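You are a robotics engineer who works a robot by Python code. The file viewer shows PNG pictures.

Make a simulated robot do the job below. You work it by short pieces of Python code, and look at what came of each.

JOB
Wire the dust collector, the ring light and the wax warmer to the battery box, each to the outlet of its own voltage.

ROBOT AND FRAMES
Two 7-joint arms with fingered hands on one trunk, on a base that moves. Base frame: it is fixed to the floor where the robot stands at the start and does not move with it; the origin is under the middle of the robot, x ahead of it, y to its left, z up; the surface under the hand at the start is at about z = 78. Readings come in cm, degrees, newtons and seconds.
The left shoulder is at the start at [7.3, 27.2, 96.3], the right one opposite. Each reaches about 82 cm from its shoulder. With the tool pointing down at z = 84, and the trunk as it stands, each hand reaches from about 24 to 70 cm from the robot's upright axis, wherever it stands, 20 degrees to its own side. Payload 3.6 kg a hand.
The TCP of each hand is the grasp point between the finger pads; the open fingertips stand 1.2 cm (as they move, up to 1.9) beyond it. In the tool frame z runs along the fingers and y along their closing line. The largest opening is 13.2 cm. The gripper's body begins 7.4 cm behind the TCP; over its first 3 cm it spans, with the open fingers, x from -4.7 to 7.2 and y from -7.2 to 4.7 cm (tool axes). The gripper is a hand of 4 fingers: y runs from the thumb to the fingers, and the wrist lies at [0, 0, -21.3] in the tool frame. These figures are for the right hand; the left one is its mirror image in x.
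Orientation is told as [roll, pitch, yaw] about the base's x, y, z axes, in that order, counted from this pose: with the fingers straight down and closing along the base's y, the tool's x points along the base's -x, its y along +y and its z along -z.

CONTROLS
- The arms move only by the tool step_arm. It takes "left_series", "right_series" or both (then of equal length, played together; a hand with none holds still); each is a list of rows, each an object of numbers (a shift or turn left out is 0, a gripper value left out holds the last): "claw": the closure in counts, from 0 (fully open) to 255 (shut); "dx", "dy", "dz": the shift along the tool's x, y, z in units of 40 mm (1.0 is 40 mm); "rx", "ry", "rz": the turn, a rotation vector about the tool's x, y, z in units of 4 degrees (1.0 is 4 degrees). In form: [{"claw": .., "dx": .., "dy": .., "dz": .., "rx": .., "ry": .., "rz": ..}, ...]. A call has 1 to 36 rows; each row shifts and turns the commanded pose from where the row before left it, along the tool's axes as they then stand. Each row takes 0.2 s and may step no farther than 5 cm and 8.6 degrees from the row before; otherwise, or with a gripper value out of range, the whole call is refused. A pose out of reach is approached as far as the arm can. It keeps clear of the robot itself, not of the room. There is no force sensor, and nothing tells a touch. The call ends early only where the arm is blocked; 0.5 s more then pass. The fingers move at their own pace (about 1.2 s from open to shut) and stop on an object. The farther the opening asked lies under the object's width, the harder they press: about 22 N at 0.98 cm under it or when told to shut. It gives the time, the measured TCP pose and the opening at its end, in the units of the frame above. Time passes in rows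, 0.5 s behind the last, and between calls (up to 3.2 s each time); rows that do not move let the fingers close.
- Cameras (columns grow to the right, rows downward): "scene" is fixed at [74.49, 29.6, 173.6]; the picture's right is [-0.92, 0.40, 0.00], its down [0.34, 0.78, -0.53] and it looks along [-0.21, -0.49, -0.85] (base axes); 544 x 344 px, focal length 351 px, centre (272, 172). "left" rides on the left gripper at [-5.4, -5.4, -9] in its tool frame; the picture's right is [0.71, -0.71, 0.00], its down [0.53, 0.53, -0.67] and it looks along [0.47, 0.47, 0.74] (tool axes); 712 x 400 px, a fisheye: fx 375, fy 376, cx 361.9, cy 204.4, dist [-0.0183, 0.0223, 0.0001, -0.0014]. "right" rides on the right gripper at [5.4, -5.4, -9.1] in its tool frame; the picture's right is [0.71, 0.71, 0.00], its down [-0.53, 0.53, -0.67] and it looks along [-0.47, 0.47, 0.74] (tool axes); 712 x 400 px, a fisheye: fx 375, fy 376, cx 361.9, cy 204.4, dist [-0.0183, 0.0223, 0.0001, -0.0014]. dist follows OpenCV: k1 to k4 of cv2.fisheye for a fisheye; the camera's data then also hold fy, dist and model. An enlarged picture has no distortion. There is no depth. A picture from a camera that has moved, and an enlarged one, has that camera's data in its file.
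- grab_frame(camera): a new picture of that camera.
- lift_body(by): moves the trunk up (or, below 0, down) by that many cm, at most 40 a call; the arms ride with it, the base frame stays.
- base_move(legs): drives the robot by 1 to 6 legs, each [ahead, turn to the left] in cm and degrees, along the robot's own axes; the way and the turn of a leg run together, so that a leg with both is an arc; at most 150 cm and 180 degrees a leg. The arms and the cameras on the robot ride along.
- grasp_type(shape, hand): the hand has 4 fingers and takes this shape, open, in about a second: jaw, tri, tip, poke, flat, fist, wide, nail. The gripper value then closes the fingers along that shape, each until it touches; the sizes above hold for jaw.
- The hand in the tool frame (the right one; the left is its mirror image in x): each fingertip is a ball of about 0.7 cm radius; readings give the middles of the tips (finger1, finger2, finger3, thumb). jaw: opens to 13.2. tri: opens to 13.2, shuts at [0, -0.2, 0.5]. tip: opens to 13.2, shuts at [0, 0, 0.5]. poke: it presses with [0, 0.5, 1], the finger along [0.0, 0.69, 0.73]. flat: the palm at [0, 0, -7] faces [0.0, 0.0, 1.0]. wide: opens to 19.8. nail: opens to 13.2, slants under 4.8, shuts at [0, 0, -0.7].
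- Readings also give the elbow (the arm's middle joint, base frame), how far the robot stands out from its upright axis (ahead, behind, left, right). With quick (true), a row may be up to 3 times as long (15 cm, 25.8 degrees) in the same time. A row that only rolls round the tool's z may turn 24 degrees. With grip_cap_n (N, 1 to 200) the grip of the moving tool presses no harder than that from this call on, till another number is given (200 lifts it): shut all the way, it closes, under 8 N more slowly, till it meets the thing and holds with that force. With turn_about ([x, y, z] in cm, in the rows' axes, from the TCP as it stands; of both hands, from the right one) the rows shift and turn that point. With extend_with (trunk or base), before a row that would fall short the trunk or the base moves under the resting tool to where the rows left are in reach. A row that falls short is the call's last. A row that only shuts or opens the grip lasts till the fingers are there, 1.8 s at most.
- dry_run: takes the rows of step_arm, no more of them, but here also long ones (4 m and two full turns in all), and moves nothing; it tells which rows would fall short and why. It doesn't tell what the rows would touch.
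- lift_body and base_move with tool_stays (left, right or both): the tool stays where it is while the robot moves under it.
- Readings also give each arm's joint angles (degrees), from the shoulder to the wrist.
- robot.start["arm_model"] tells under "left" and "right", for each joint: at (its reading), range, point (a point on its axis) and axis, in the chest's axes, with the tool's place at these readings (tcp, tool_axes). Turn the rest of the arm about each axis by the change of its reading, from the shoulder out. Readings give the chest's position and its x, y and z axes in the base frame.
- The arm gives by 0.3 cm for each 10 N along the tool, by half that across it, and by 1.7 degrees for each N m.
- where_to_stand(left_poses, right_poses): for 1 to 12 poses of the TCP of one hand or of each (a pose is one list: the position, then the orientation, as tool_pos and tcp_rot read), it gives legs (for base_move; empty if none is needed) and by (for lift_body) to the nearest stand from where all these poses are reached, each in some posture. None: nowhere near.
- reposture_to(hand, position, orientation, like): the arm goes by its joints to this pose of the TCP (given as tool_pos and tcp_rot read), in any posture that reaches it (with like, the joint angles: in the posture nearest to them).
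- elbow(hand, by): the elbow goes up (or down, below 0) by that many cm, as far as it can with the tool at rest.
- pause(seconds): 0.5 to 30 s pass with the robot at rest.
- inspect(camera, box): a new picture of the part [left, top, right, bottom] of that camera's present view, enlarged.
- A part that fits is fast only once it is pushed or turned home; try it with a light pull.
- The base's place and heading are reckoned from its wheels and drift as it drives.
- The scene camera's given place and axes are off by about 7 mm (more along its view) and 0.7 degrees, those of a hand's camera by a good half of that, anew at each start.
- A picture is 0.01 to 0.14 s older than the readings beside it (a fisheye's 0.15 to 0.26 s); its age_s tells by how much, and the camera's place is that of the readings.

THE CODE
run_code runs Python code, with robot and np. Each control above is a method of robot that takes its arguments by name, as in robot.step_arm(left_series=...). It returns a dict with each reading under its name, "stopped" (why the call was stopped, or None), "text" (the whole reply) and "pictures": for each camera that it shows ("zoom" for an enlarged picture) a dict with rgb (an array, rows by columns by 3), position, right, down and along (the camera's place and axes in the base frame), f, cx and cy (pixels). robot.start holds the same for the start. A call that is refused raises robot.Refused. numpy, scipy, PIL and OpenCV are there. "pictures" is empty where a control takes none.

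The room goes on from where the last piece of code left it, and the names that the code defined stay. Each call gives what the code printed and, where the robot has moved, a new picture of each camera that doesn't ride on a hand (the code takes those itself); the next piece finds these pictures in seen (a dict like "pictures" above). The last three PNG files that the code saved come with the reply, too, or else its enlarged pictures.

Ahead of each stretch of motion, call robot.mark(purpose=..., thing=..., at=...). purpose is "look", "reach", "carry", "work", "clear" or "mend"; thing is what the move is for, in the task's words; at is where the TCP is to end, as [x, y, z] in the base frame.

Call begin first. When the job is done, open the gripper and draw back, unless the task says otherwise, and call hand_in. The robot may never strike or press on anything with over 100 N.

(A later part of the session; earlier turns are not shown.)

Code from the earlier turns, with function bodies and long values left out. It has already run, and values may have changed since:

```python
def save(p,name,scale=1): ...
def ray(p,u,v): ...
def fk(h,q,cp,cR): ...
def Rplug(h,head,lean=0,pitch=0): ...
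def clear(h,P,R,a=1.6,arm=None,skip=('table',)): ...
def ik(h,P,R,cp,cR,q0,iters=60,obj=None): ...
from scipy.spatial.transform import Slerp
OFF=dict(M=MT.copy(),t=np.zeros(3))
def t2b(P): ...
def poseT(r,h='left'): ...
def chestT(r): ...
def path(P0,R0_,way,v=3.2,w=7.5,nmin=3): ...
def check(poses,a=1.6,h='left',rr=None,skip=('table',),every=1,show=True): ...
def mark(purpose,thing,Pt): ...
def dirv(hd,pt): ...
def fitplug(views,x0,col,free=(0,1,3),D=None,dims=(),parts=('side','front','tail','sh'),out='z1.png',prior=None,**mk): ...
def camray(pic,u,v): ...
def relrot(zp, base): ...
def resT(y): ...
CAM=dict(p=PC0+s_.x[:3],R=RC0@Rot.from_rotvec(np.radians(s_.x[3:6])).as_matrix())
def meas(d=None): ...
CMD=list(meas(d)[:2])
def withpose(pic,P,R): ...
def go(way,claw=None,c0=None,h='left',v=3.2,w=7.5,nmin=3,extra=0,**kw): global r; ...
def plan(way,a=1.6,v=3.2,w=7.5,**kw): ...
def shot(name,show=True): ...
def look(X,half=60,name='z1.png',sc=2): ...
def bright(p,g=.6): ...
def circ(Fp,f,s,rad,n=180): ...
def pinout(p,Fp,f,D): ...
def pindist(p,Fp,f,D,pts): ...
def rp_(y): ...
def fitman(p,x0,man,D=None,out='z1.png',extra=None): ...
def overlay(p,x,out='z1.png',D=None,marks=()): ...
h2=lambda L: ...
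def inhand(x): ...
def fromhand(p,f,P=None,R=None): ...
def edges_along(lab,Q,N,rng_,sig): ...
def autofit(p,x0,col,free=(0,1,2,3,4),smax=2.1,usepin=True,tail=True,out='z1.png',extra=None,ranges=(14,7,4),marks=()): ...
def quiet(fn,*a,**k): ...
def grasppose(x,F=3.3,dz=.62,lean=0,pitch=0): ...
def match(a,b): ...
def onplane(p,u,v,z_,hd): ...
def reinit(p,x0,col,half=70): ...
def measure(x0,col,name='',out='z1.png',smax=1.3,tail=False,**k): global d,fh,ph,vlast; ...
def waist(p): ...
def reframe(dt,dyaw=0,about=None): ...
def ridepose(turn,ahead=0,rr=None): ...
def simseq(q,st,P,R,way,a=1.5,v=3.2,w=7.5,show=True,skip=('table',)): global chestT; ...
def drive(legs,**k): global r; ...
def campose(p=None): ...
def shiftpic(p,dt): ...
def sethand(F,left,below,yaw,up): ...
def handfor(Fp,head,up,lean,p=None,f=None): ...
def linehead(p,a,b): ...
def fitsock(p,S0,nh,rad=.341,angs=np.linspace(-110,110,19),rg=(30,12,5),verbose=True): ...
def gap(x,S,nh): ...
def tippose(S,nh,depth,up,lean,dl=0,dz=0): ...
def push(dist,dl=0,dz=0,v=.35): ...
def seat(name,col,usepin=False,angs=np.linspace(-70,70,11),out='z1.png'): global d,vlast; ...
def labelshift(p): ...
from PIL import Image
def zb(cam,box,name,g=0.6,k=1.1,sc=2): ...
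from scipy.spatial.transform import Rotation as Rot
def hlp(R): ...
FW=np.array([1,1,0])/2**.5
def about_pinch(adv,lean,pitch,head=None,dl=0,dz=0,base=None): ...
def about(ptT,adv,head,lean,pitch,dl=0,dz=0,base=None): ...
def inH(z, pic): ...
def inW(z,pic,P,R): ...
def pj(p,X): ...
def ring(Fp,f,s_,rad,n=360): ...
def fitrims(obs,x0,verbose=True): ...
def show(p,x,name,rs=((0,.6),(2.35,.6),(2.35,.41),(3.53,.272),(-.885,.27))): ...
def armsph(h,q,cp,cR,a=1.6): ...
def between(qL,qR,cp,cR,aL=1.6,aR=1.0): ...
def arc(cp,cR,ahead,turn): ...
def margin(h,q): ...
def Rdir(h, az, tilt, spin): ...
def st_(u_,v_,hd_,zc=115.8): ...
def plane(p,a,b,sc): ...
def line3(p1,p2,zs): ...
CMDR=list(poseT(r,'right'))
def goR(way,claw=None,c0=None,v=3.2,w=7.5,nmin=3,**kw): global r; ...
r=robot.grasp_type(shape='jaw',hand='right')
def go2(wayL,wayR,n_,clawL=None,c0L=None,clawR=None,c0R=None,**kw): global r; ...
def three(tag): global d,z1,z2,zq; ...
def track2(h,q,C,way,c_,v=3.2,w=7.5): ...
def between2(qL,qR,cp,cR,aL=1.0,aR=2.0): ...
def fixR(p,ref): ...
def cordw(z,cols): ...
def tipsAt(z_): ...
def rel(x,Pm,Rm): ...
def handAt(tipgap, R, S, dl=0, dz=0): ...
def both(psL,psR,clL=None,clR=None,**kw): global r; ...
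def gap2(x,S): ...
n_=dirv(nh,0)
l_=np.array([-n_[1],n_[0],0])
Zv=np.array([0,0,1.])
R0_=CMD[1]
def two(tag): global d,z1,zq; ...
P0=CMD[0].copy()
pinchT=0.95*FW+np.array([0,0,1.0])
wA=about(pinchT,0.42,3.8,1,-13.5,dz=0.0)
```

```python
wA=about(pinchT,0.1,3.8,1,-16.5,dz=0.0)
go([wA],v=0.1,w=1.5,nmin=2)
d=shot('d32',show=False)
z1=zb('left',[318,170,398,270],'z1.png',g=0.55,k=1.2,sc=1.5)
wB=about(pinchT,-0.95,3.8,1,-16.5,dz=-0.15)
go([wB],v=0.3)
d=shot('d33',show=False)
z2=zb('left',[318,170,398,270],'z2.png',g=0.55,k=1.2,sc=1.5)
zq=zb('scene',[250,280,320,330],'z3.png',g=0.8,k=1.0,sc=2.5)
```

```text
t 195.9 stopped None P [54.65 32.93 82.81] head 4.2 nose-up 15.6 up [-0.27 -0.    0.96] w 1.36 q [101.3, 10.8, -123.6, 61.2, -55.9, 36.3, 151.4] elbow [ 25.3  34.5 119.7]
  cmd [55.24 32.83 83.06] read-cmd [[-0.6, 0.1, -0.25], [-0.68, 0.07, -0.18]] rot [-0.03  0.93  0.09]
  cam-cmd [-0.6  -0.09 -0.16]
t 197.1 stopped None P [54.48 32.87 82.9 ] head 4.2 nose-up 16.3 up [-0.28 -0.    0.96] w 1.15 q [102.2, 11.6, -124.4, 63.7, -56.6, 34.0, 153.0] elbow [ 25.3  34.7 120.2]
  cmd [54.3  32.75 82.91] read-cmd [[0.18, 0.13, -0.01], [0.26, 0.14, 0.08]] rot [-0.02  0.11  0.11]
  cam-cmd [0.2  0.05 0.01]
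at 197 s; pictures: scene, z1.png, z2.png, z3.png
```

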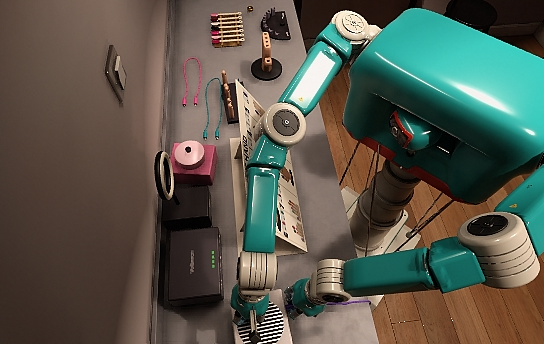

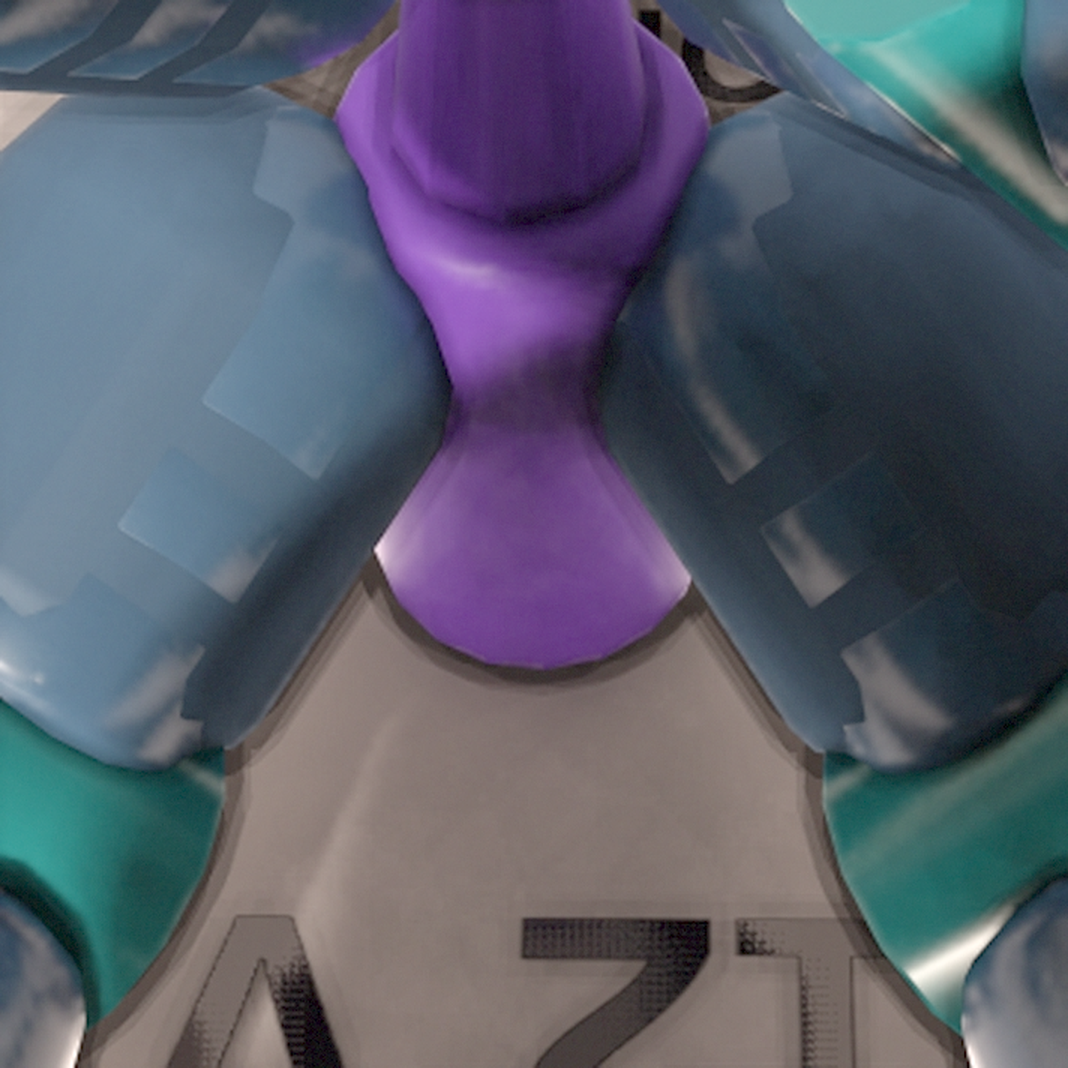

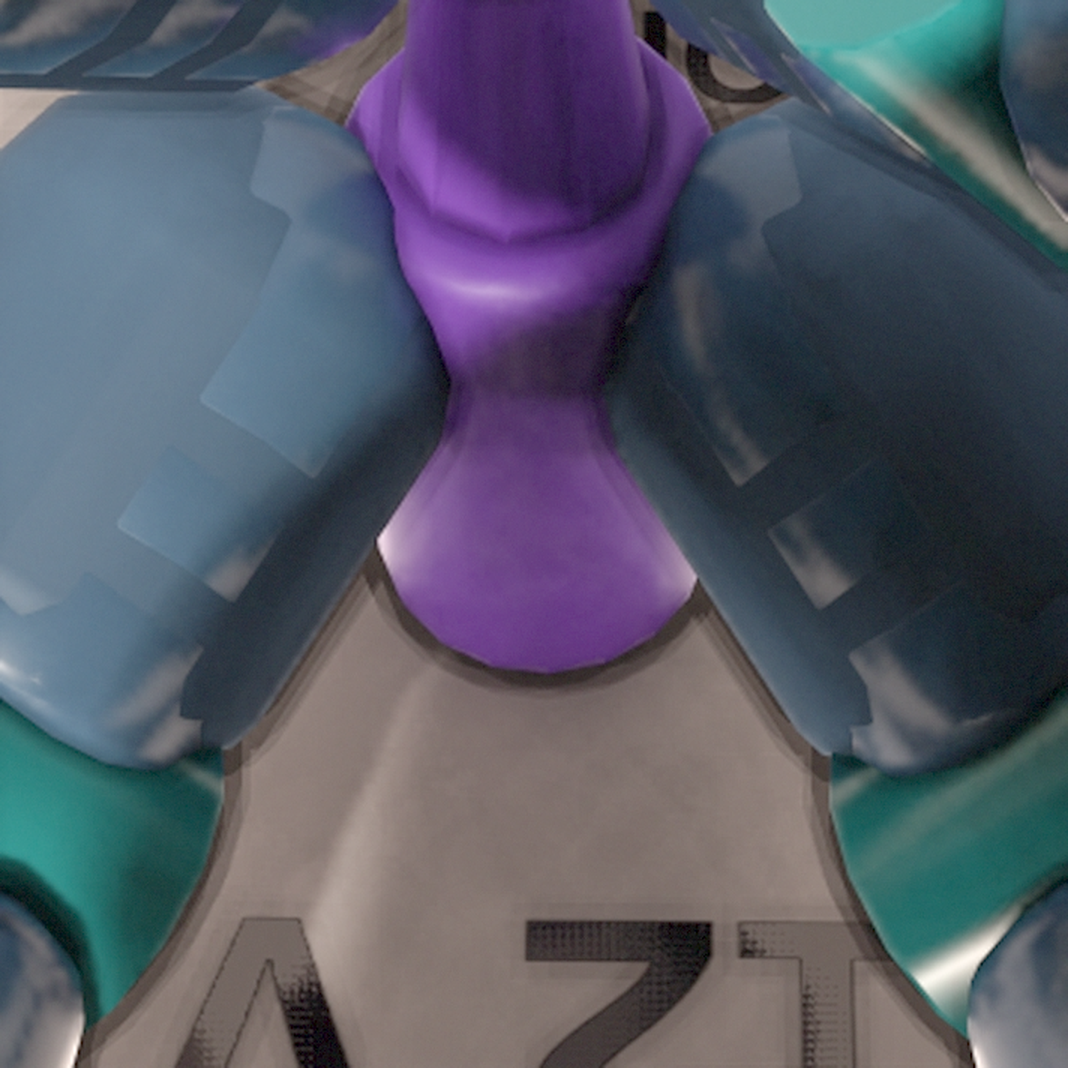

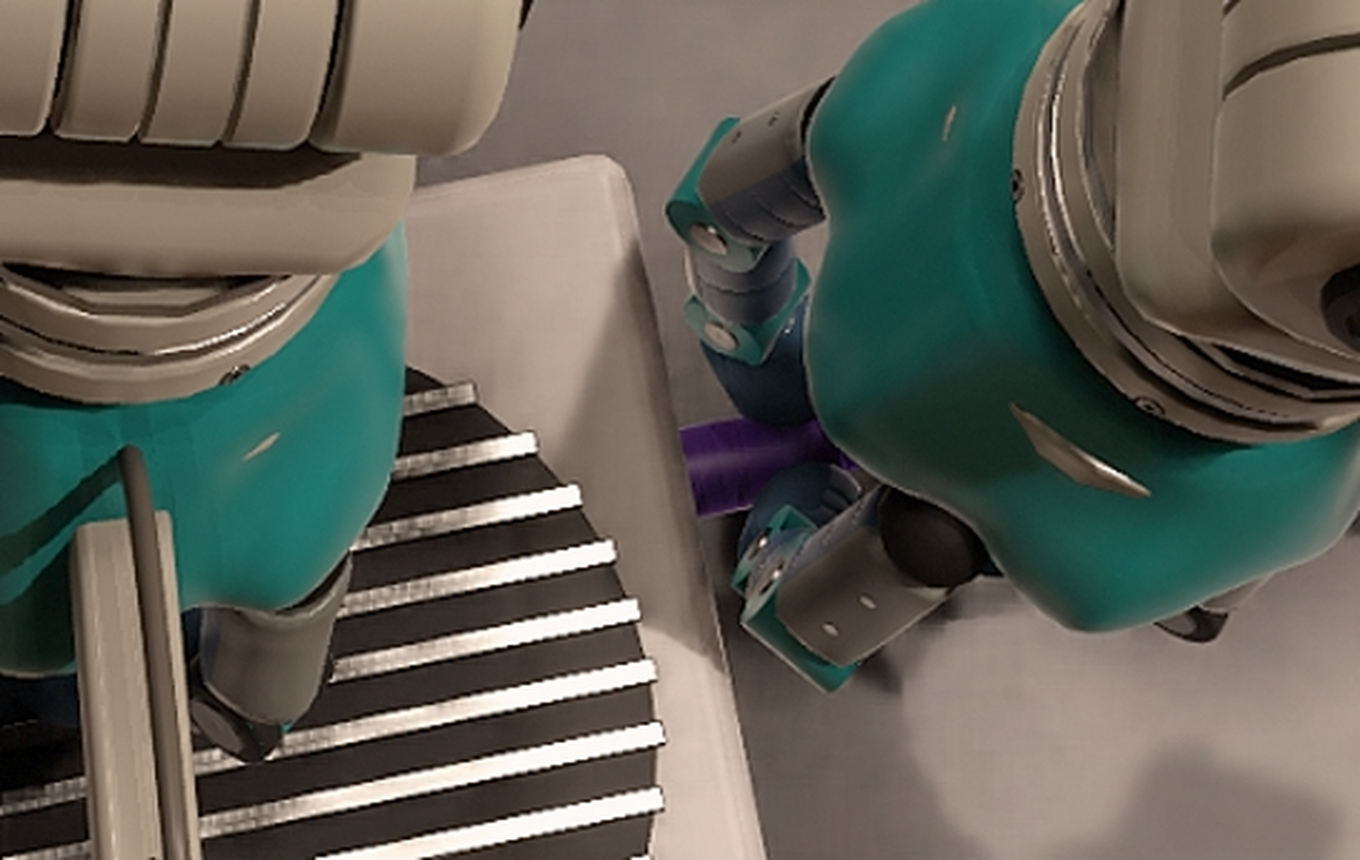

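```python
P0=CMD[0]+np.array([0.15,0,0])
wUp=(np.array([48.5,33,92.0]),Rplug('left',0,0,-12))
mark('clear','dust collector plug',wUp[0])
go([(P0,CMD[1])],claw=200,c0=212,nmin=2)
go([(P0-0.8*n_+np.array([0,0,2.0]),CMD[1]),wUp],claw=180,c0=200,v=2.0,w=4)
d=shot('d34',show=False); save(d['v'],'l.png',1.5)
mark('work','dust collector (slide it clear of the 12 V outlet)',CMDR[0]+np.array([-0.9,2.1,0]))
goR([(CMDR[0]+np.array([-0.9,2.1,0]),CMDR[1])],v=0.5)
zN=zb('scene',[190,250,300,344],'z1.png',g=0.7,k=1.1,sc=2.5)
```

```text
t 198.4 stopped None P [54.46 32.76 82.87] head 4.2 nose-up 16.2 up [-0.28 -0.    0.96] w 2.84 q [102.3, 11.5, -124.6, 64.0, -56.7, 33.9, 153.3] elbow [ 25.   34.9 120.5]
  cmd [54.45 32.75 82.91] read-cmd [[0.01, 0.02, -0.04], [-0.04, 0.03, -0.03]] rot [0.04 0.23 0.09]
t 200.4 stopped None P [48.42 33.07 91.9 ] head 0.0 nose-up 12.2 up [-0.21 -0.    0.98] w 3.69 q [116.1, 24.3, -124.0, 85.0, -55.3, 37.9, 153.2] elbow [ 21.   36.5 129.8]
  cmd [48.5 33.  92. ] read-cmd [[-0.08, 0.07, -0.1], [0.01, 0.02, -0.02]] rot [ 0.08 -0.22  0.03]
  cam-cmd [-0.08  0.   -0.1 ]
R t 203.2 None P [66.02 36.22 87.24] -cmd [ 0.32 -0.25  1.04] q [88.2, -0.8, -84.1, 7.7, -87.0, 66.9, -64.7] w 0.4
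at 203 s; pictures: scene, l.png, z1.png
```

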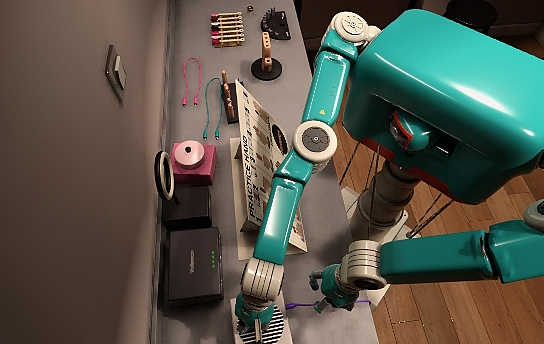

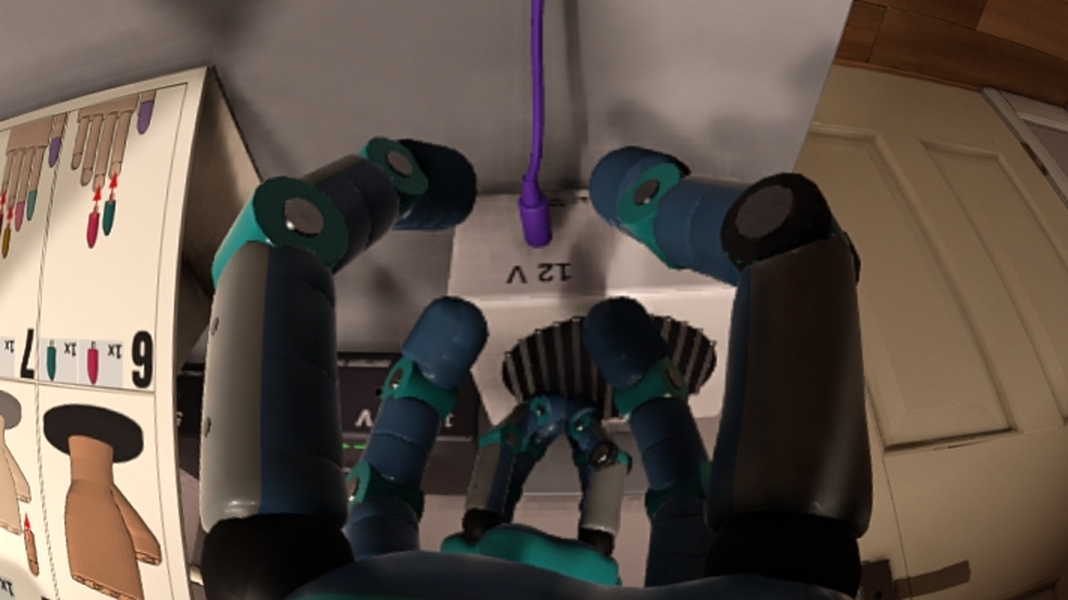

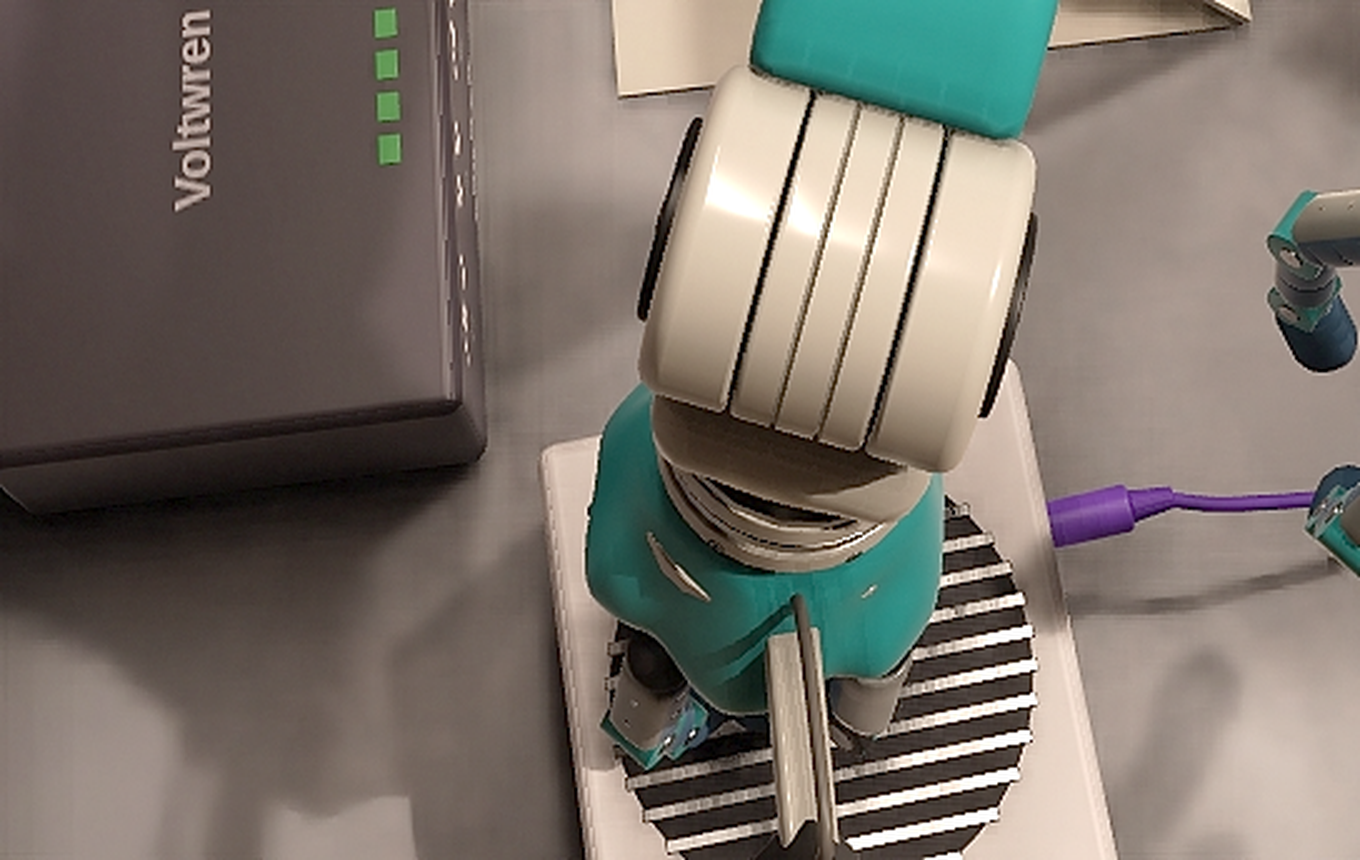

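```python
cp,cR=chestT(r); c_=(cp,cR); qL=np.array(r['left_joint angles']); qR=np.array(r['right_joint angles'])
o=fk('right',qR,*c_); print(clear('right',o[0],o[1],0.8,(o[2],o[3]))[:4], o[2][3])
# finger joints from left pictures (hand frame)
def handcam(pic):
    o=dict(pic); o.update(position=CAM['p'],right=CAM['R'][:,0],down=CAM['R'][:,1],along=CAM['R'][:,2]); return o
HC=handcam(d['pic'])
def onpl(uv,axis,val):
    rr_=ray(HC,*uv); t=(val-CAM['p'][axis])/rr_[axis]; return CAM['p']+t*rr_
for w_ in (0.75,0.9):
  print('w',w_)
  for nm,uv,axis,sg in [('f2 dist',(570,465),0,-1),('f2 knuck',(500,620),0,-1),('f3 dist',(853,467),1,-1),('f1 dist',(605,268),1,-1),('f1 knuck',(487,328),1,-1),('th dist',(797,300),0,-1),('th knuck',(940,318),0,-1)]:
    print('232',nm,onpl((uv[0]/2,uv[1]/2),axis,sg*w_))
  for nm,uv,axis,sg in [('f2 dist',(397,378),0,-1),('f2 knuck',(353,487),0,-1),('f1 dist',(400,160),1,-1),('f1 knuck',(303,215),1,-1),('th dist',(646,190),0,-1),('th knuck',(765,215),0,-1)]:
    print('180',nm,onpl((uv[0]/1.5,uv[1]/1.5),axis,sg*w_))
print(r['left_fingertips'])
```

```text
[(0.7, 'dust', 'fing'), (5.4, 'poster', 'fore'), (7.2, 'bat', 'fing'), (8.2, 'dust', 'palm')] [ 49.23   6.7  112.39]
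w 0.75
232 f2 dist [-0.75  2.47 -0.75]
232 f2 knuck [-0.75  3.81 -3.11]
232 f3 dist [ 2.37 -0.75 -0.9 ]
232 f1 dist [-2.64 -0.75 -0.76]
232 f1 knuck [-3.8  -0.75 -3.16]
232 th dist [-0.75 -2.28 -1.15]
232 th knuck [-0.75 -3.92 -3.16]
180 f2 dist [-0.75  3.61 -0.89]
180 f2 knuck [-0.75  4.66 -3.32]
180 f1 dist [-3.81 -0.75 -0.77]
180 f1 knuck [-4.72 -0.75 -3.37]
180 th dist [-0.75 -3.31 -1.22]
180 th knuck [-0.75 -4.76 -3.48]
w 0.9
232 f2 dist [-0.9   2.21 -1.03]
232 f2 knuck [-0.9   3.5  -3.31]
232 f3 dist [ 2.12 -0.9  -1.16]
232 f1 dist [-2.73 -0.9  -1.03]
232 f1 knuck [-3.84 -0.9  -3.35]
232 th dist [-0.9  -2.39 -1.42]
232 th knuck [-0.9  -3.97 -3.36]
180 f2 dist [-0.9   3.31 -1.17]
180 f2 knuck [-0.9   4.32 -3.51]
180 f1 dist [-3.86 -0.9  -1.04]
180 f1 knuck [-4.73 -0.9  -3.55]
180 th dist [-0.9  -3.38 -1.49]
180 th knuck [-0.9  -4.78 -3.67]
[[-2.57, 0.02, 0.46], [-0.03, 2.63, 0.51], [2.69, 0.03, 0.5], [0.05, -2.57, 0.61]]
at 203 s; pictures: none, as the robot has not moved
```

```python
wayR=[(CMDR[0]+np.array([0,-1,5]),CMDR[1]),(np.array([65.5,31,103]),CMDR[1]),(np.array([65,22,114]),CMDR[1]),(np.array([64,2,122]),Rdir('right',35,20,250))]
check(path(*CMDR,wayR,3.2,9)[1:],a=0.9,h='right')
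mark('clear','dust collector',wayR[-1][0])
goR(wayR,w=9)
zP1=zb('scene',[225,195,285,255],'z1.png',g=0.8,k=1.0,sc=2.5)
pr=robot.grab_frame(camera='right')['pictures']['right']; save(pr,'r.png',2)
```

```text
rows 18 ikerr 83.56 limit margin 0 q [  59.  -23. -102.    2. -103.   73. -172.] elbow [37.  3. 98.] [(3.2, ('dust', 'fing'), 0), (7.2, ('poster', 'fing'), 6), (8.6, ('poster', 'palm'), 4), (8.9, ('bat', 'fing'), 0), (9.0, ('poster', 'fore'), 0)]
R t 204.2 None P [65.67 36.22 88.09] -cmd [  1.67  34.22 -33.91] q [89.4, -2.9, -83.2, 3.1, -85.9, 68.7, -67.5] w 0.51
at 204 s; pictures: scene, z1.png, r.png
```

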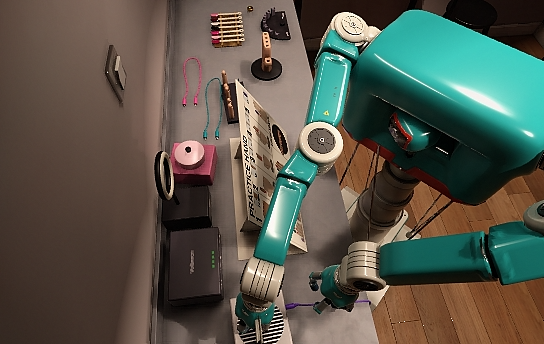

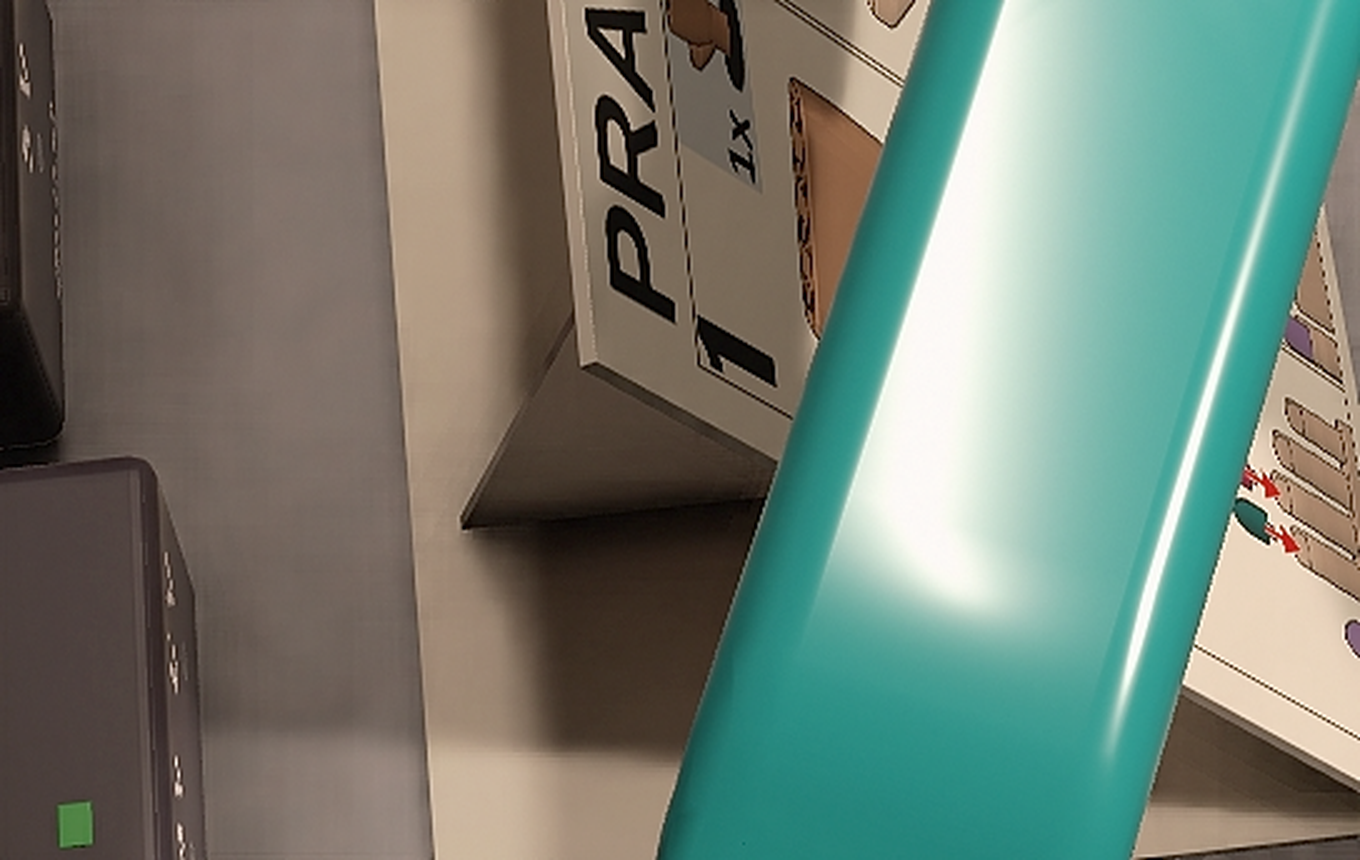

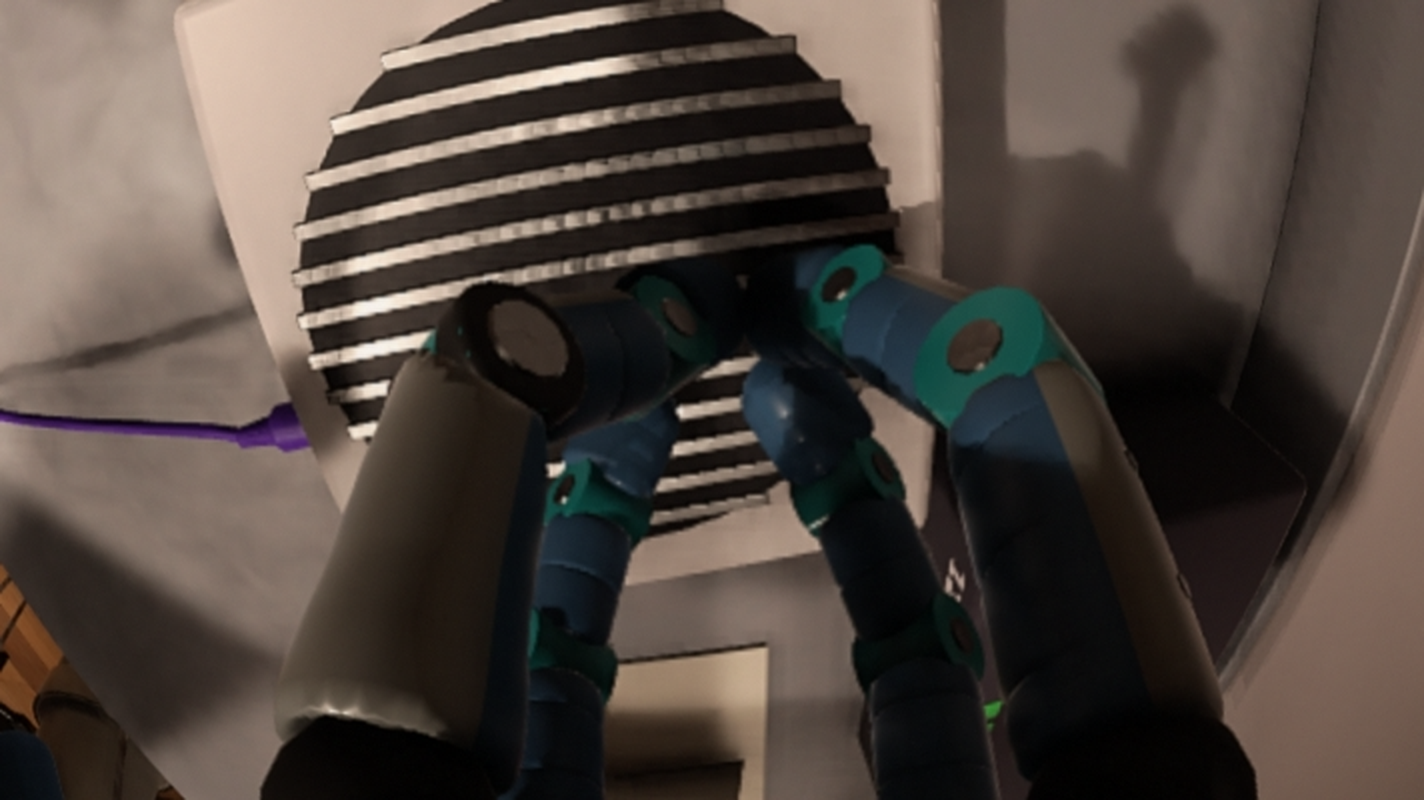

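```python
print(r['text'][:700])
CMDR=list(poseT(r,'right'))
cp,cR=chestT(r); c_=(cp,cR); qR=np.array(r['right_joint angles'])
wayR=[(CMDR[0]+np.array([-0.3,-3.2,2.0]),CMDR[1]),(np.array([65,30.5,102]),CMDR[1]),(np.array([64.5,22,114]),CMDR[1]),(np.array([64,2,122]),Rdir('right',35,20,250))]
ps=path(*CMDR,wayR,2.8,9)
q=qR.copy(); q[3]=12
for P_,R_ in ps:
    q,e=ik('right',P_,R_,*c_,q); o=fk('right',q,*c_); print(P_.round(),round(e,2),q.round(),clear('right',P_,R_,0.9,(o[2],o[3]))[:2])
```

```text
clock: 204.2
left_tool_pos: [56.57, 16.99, 91.09]
left_tcp_rot: [8.6, 8.5, -151.5]
left_grip_width: 3.69
left_shape: jaw
left_fingertips: [[-2.57, 0.02, 0.46], [-0.03, 2.63, 0.51], [2.69, 0.03, 0.5], [0.05, -2.57, 0.61]]
left_joint angles: [116.5, 24.7, -123.8, 85.2, -55.0, 38.4, 153.1]
left_elbow: [31.26, 28.47, 129.39]
right_tool_pos: [73.82, 14.72, 87.29]
right_tcp_rot: [-1.0, 13.5, -152.4]
right_grip_width: 0.51
right_shape: jaw
right_fingertips: [[0.87, -0.01, 0.48], [-0.03, 1.0, 0.41], [-2.58, 0.0, 0.97], [0.04, -0.94, 0.56]]
right_joint angles: [89.4, -2.9, -83.2, 3.1, -85.9, 68.7, -67.5]
right_elbow: [48.76, -7.62, 111.84]
right hand out of reach, approached as far as the arm can: ro
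[66. 35. 89.] 0.0 [ 88.  12. -86.  33. -89.  68. -51.] [(1.8, 'dust', 'fing'), (4.2, 'poster', 'fore')]
[65. 33. 90.] 0.0 [ 89.  20. -87.  48. -91.  68. -44.] [(3.0, 'dust', 'fing'), (4.2, 'poster', 'fore')]
[65. 32. 92.] 0.0 [ 91.  24. -87.  54. -90.  69. -41.] [(5.1, 'dust', 'fing'), (5.6, 'poster', 'fore')]
[65. 32. 94.] 0.0 [ 93.  26. -86.  58. -89.  71. -40.] [(7.3, 'poster', 'palm'), (7.7, 'dust', 'fing')]
[65. 31. 97.] 0.0 [ 95.  28. -85.  60. -88.  74. -40.] [(7.2, 'poster', 'palm'), (8.3, 'poster', 'fing')]
[ 65.  31. 100.] 0.0 [ 98.  30. -84.  61. -87.  76. -40.] [(7.5, 'poster', 'palm'), (8.0, 'poster', 'fing')]
[ 65.  30. 103.] 0.0 [100.  32. -83.  64. -86.  79. -39.] [(7.5, 'poster', 'fing'), (8.2, 'poster', 'palm')]
[ 65.  29. 105.] 0.0 [101.  35. -82.  67. -84.  81. -38.] [(7.0, 'poster', 'fing'), (9.1, 'poster', 'palm')]
[ 65.  28. 108.] 0.0 [103.  38. -82.  70. -83.  83. -38.] [(7.2, 'poster', 'fing'), (10.4, 'poster', 'palm')]
[ 65.  26. 110.] 0.0 [105.  42. -81.  74. -82.  85. -37.] [(7.1, 'poster', 'fing'), (11.9, 'poster', 'palm')]
[ 65.  24. 112.] 0.0 [106.  45. -80.  77. -80.  87. -36.] [(7.2, 'poster', 'fing'), (13.6, 'poster', 'palm')]
[ 65.  22. 114.] 0.0 [107.  49. -79.  81. -79.  88. -35.] [(7.8, 'poster', 'fing'), (15.2, 'poster', 'palm')]
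[ 64.  20. 115.] 0.0 [109.  52. -78.  86. -79.  89. -32.] [(8.8, 'poster', 'fing'), (16.6, 'poster', 'palm')]
[ 64.  18. 117.] 0.0 [110.  56. -78.  90. -78.  90. -28.] [(10.1, 'poster', 'fing'), (17.7, 'strutL', 'fing')]
[ 64.  16. 118.] 0.0 [111.  60. -77.  94. -77.  92. -25.] [(11.4, 'poster', 'fing'), (18.2, 'strutL', 'fing')]
[ 64.  13. 119.] 0.0 [112.  65. -76.  99. -76.  93. -22.] [(12.5, 'poster', 'fing'), (18.9, 'strutL', 'fing')]
[ 64.  11. 120.] 0.0 [113.  69. -76. 103. -75.  94. -19.] [(13.5, 'poster', 'fing'), (19.8, 'poster', 'upper')]
[ 64.   8. 121.] 0.0 [114.  74. -75. 107. -74.  95. -17.] [(14.4, 'poster', 'fing'), (20.0, 'poster', 'upper')]
[ 64.   5. 122.] 0.0 [115.  79. -74. 111. -73.  96. -15.] [(15.0, 'poster', 'fing'), (20.1, 'poster', 'upper')]
[ 64.   3. 122.] 0.0 [115.  83. -74. 114. -72.  97. -13.] [(15.4, 'poster', 'fing'), (20.2, 'poster', 'upper')]
[ 64.   2. 122.] 0.01 [116.  84. -73. 115. -72.  97. -13.] [(15.4, 'poster', 'fing'), (20.2, 'poster', 'upper')]
at 204 s; pictures: none, as the robot has not moved
```

```python
goR(wayR,v=2.8,w=9,claw=200,c0=235)
print(r['right_fingertips'],'out of reach' in r['text'])
zP1=zb('scene',[225,195,285,255],'z1.png',g=0.8,k=1.0,sc=2.5)
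pr=robot.grab_frame(camera='right')['pictures']['right']; save(pr,'r.png',2)
pl=robot.grab_frame(camera='left')['pictures']['left']; save(pl,'l.png',2)
```

```text
R t 204.8 None P [65.82 36.27 88.22] -cmd [  1.82  34.27 -33.78] q [89.4, -2.9, -83.2, 2.9, -85.9, 68.5, -67.6] w 1.1
[[1.21, 0.05, 0.5], [-0.03, 1.18, 0.54], [-1.36, 0.06, 0.61], [0.0, -1.26, 0.47]] True
at 205 s; pictures: scene, z1.png, r.png, l.png
```

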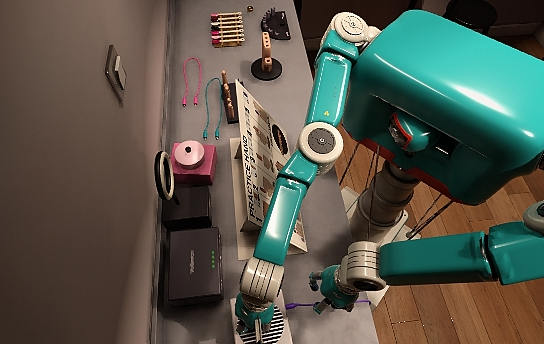

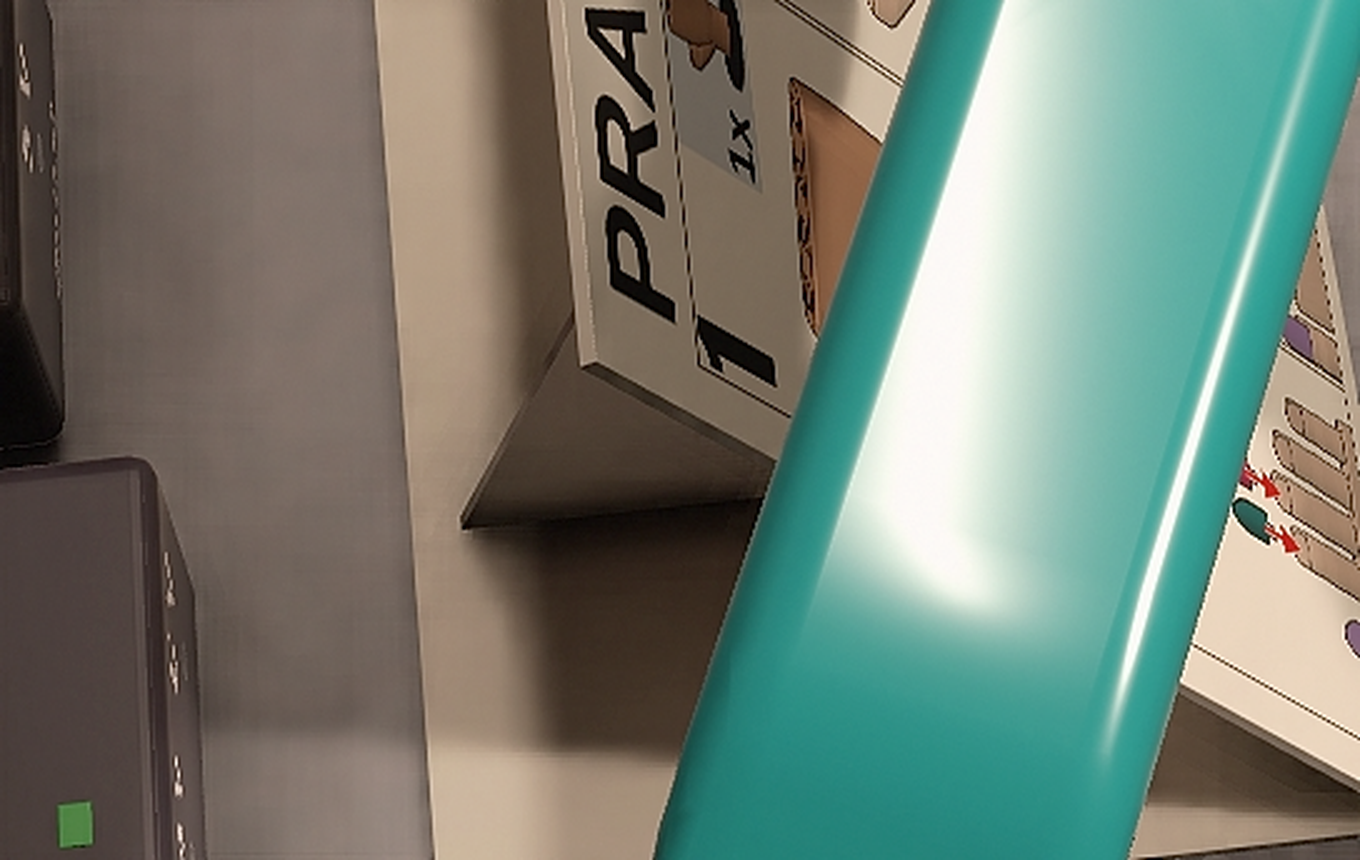

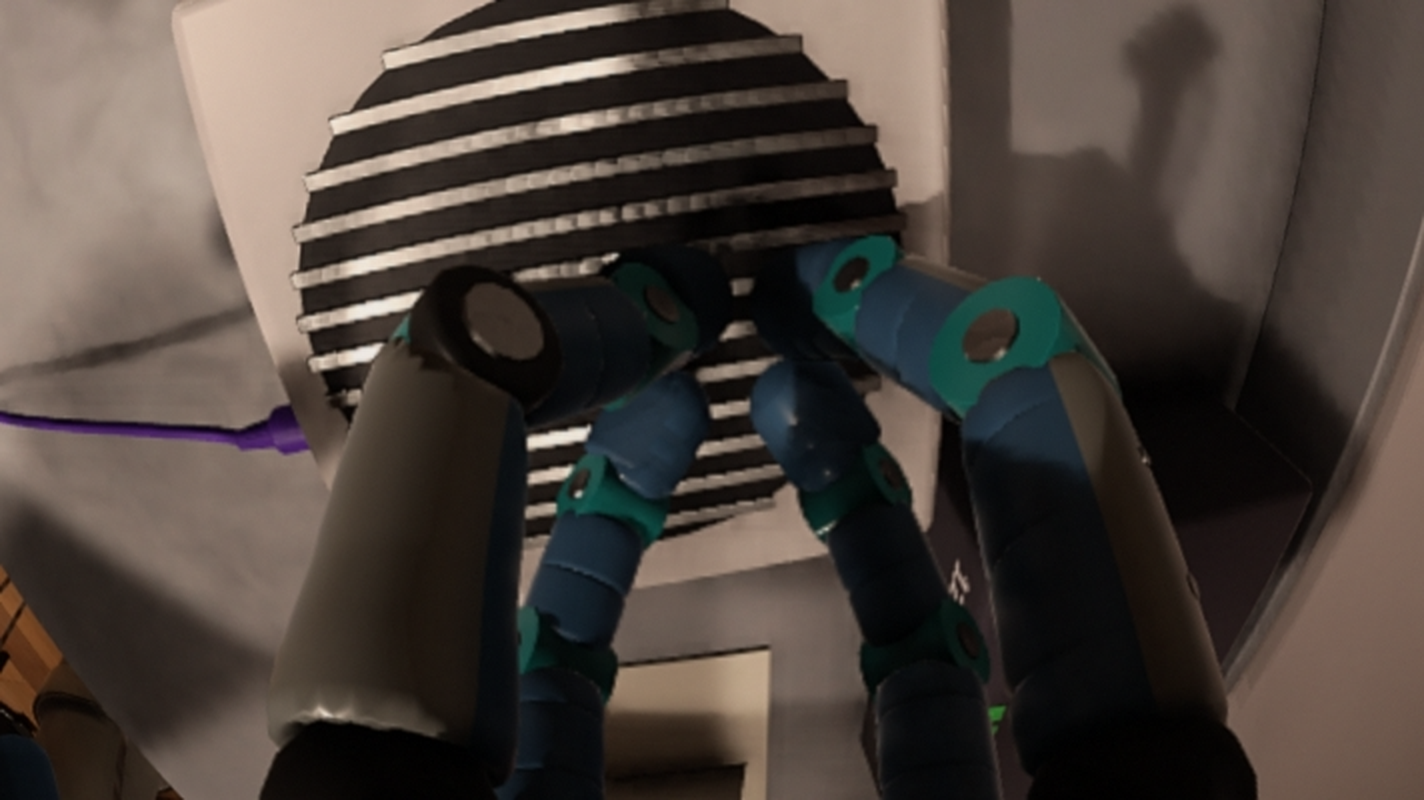

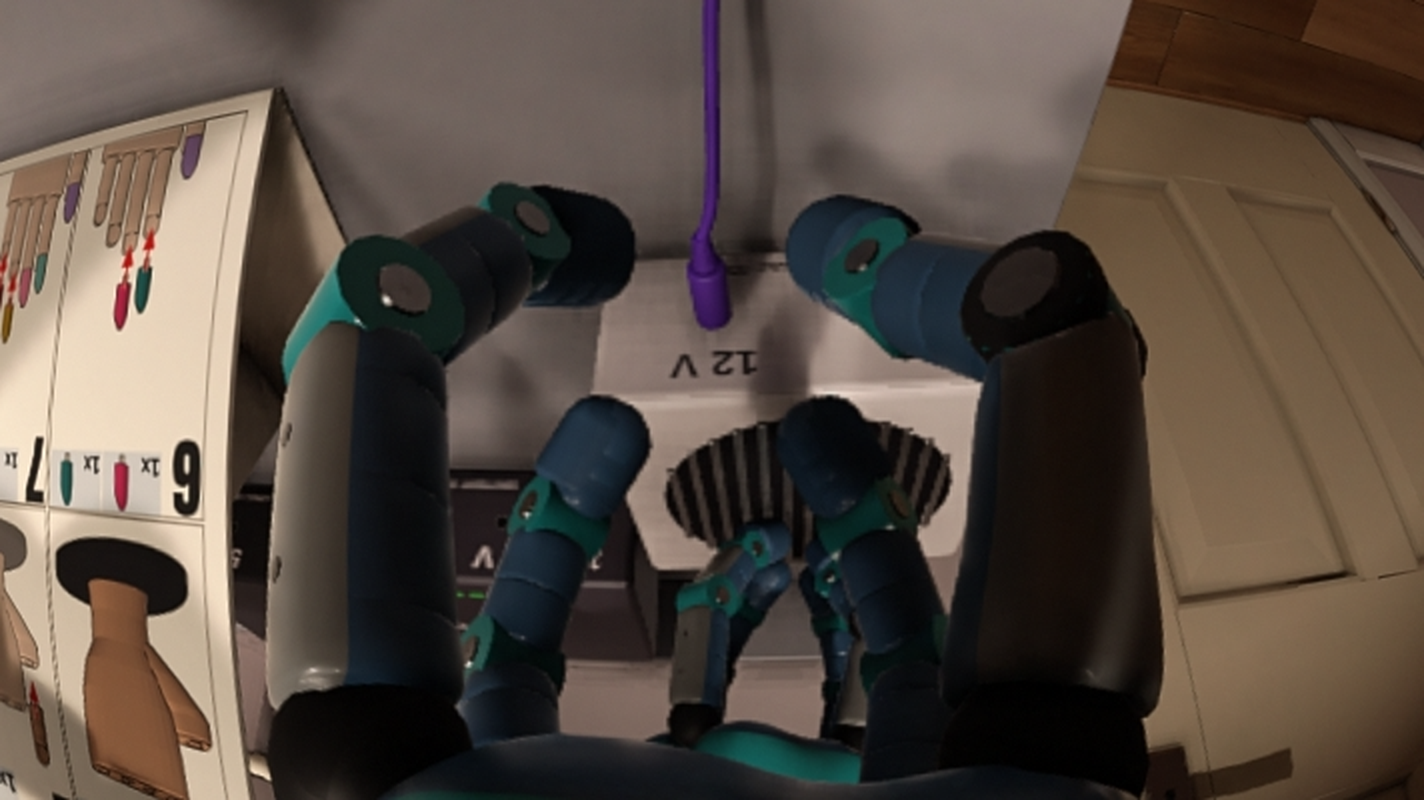

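```python
print(r['text'][r['text'].find('right hand'):][:900])
CMDR=list(poseT(r,'right'))
cp,cR=chestT(r); c_=(cp,cR); qR=np.array(r['right_joint angles'])
Pt,Rt=np.array([65,31,101.]),CMDR[1]
q=qR.copy(); q[3]=12
for P_,R_ in path(*CMDR,[(CMDR[0]+np.array([-0.3,-3.2,2.0]),CMDR[1]),(Pt,Rt)],1.5,9): q,e=ik('right',P_,R_,*c_,q)
qT=q.copy(); print(qT)
for k in np.linspace(0,1,9):
    qq=qR+(qT-qR)*k; o=fk('right',qq,*c_); print(round(k,2),o[0].round(1),clear('right',o[0],o[1],1.2,(o[2],o[3]))[:2],between2(np.array(r['left_joint angles']),qq,*c_))
def toRPY(Rt):
    Rb=OFF['M'].T@Rt; R00=np.diag([-1.,1,-1])
    return Rot.from_matrix(Rb@R00.T).as_euler('xyz',degrees=True)
print(toRPY(CMDR[1]),r['right_tcp_rot'],t2b(CMDR[0]),r['right_tool_pos'])
```

```text
right hand out of reach, approached as far as the arm can: row 1 (row 1: joint 4 at its end (1 is at the shoulder); short by 1.0 cm and 0.0 degrees)
right joints allow a turn about the tool's z of: [240.0, -110.0]
trunk travel left (down, up): [-42.5, 25.1]
robot x, y, heading: [12.83, -9.63, 27.0]
stands out: [70.3, 25.9, 34.0, 35.8]
chest position: [13.31, -8.83, 114.81]
chest axes: [[0.8914, 0.4522, -0.0297], [-0.4524, 0.8918, 0.0], [0.0265, 0.0134, 0.9996]]
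[ 98.24  30.41 -84.03  61.46 -86.48  76.92 -39.48]
0.0 [65.7 36.4 88.3] [(1.6, 'dust', 'fing'), (6.2, 'poster', 'fore')] (8.5, 'palm', 'fore2')
0.12 [65.9 36.7 90. ] [(3.2, 'dust', 'fing'), (6.4, 'poster', 'fore')] (9.3, 'fore0', 'fore2')
0.25 [66.  36.8 91.7] [(4.9, 'dust', 'fing'), (6.8, 'poster', 'fore')] (10.0, 'fore0', 'fore2')
0.38 [66.1 36.5 93.3] [(6.6, 'dust', 'fing'), (7.5, 'poster', 'fore')] (10.7, 'fore0', 'fore1')
0.5 [66. 36. 95.] [(8.2, 'dust', 'fing'), (8.5, 'poster', 'fore')] (11.0, 'palm', 'palm')
0.62 [65.9 35.1 96.6] [(9.6, 'poster', 'fore'), (9.8, 'dust', 'fing')] (11.0, 'fing', 'fing')
0.75 [65.7 34.  98.2] [(9.8, 'poster', 'palm'), (10.7, 'poster', 'fing')] (11.2, 'fing', 'fing')
0.88 [65.4 32.6 99.6] [(8.8, 'poster', 'palm'), (9.5, 'poster', 'fing')] (11.1, 'palm', 'fing')
1.0 [ 65.  31. 101.] [(7.9, 'poster', 'palm'), (8.1, 'poster', 'fing')] (11.0, 'palm', 'fing')
[  -1.1   13.6 -152.5] [-1.1, 13.6, -152.5] [73.98 14.72 87.42] [73.98, 14.72, 87.42]
at 205 s; pictures: none, as the robot has not moved
```

```python
import inspect as _i
mark('clear','dust collector',[64,2,122])
r=robot.reposture_to(hand='right', position=[float(v) for v in t2b(Pt)], orientation=[float(v) for v in toRPY(Rt)], like=[float(v) for v in qT])
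print(r['stopped'], r['right_joint angles'], poseT(r,'right')[0])
CMDR=list(poseT(r,'right'))
Rpark=Rdir('right',35,20,250)
wayp=[((64.5,22,114),Slerp([0,1],Rot.from_matrix([CMDR[1],Rpark]))(0.5).as_matrix()),((64,2,122),Rpark)]
check(path(CMDR[0],CMDR[1],wayp),1.2,'right')
```

```text
None [98.3, 30.5, -83.4, 62.1, -87.0, 77.3, -38.9] [ 64.95  31.11 101.  ]
rows 14 ikerr 0.01 limit margin 17 q [115.  84. -73. 115. -71.  98. -13.] elbow [ 63. -29. 133.] [(6.9, ('poster', 'fing'), 3), (8.0, ('poster', 'palm'), 0), (13.4, ('poster', 'upper'), 0), (14.2, ('poster', 'fore'), 0), (15.3, ('dust', 'fing'), 0)]
at 207 s; pictures: scene
```

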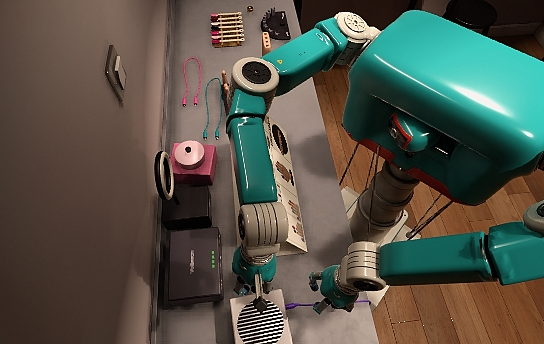

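```python
import os
print(os.cpu_count())
pr=robot.grab_frame(camera='right')['pictures']['right']
im=np.clip((pr['rgb']/255.)**.6*255*1.1,0,255).astype(np.uint8)
Image.fromarray(im).resize((1424,800),Image.LANCZOS).save('r.png')
pl=robot.grab_frame(camera='left')['pictures']['left']
im=np.clip((pl['rgb']/255.)**.6*255*1.1,0,255).astype(np.uint8)
Image.fromarray(im).resize((1424,800),Image.LANCZOS).save('l.png')
z=zb('scene',[140,110,330,344],'z1.png',0.6,1.1,1.5); print(z['rgb'].shape)
```

```text
2
(344, 544, 3)
at 207 s; pictures: r.png, l.png, z1.png
```

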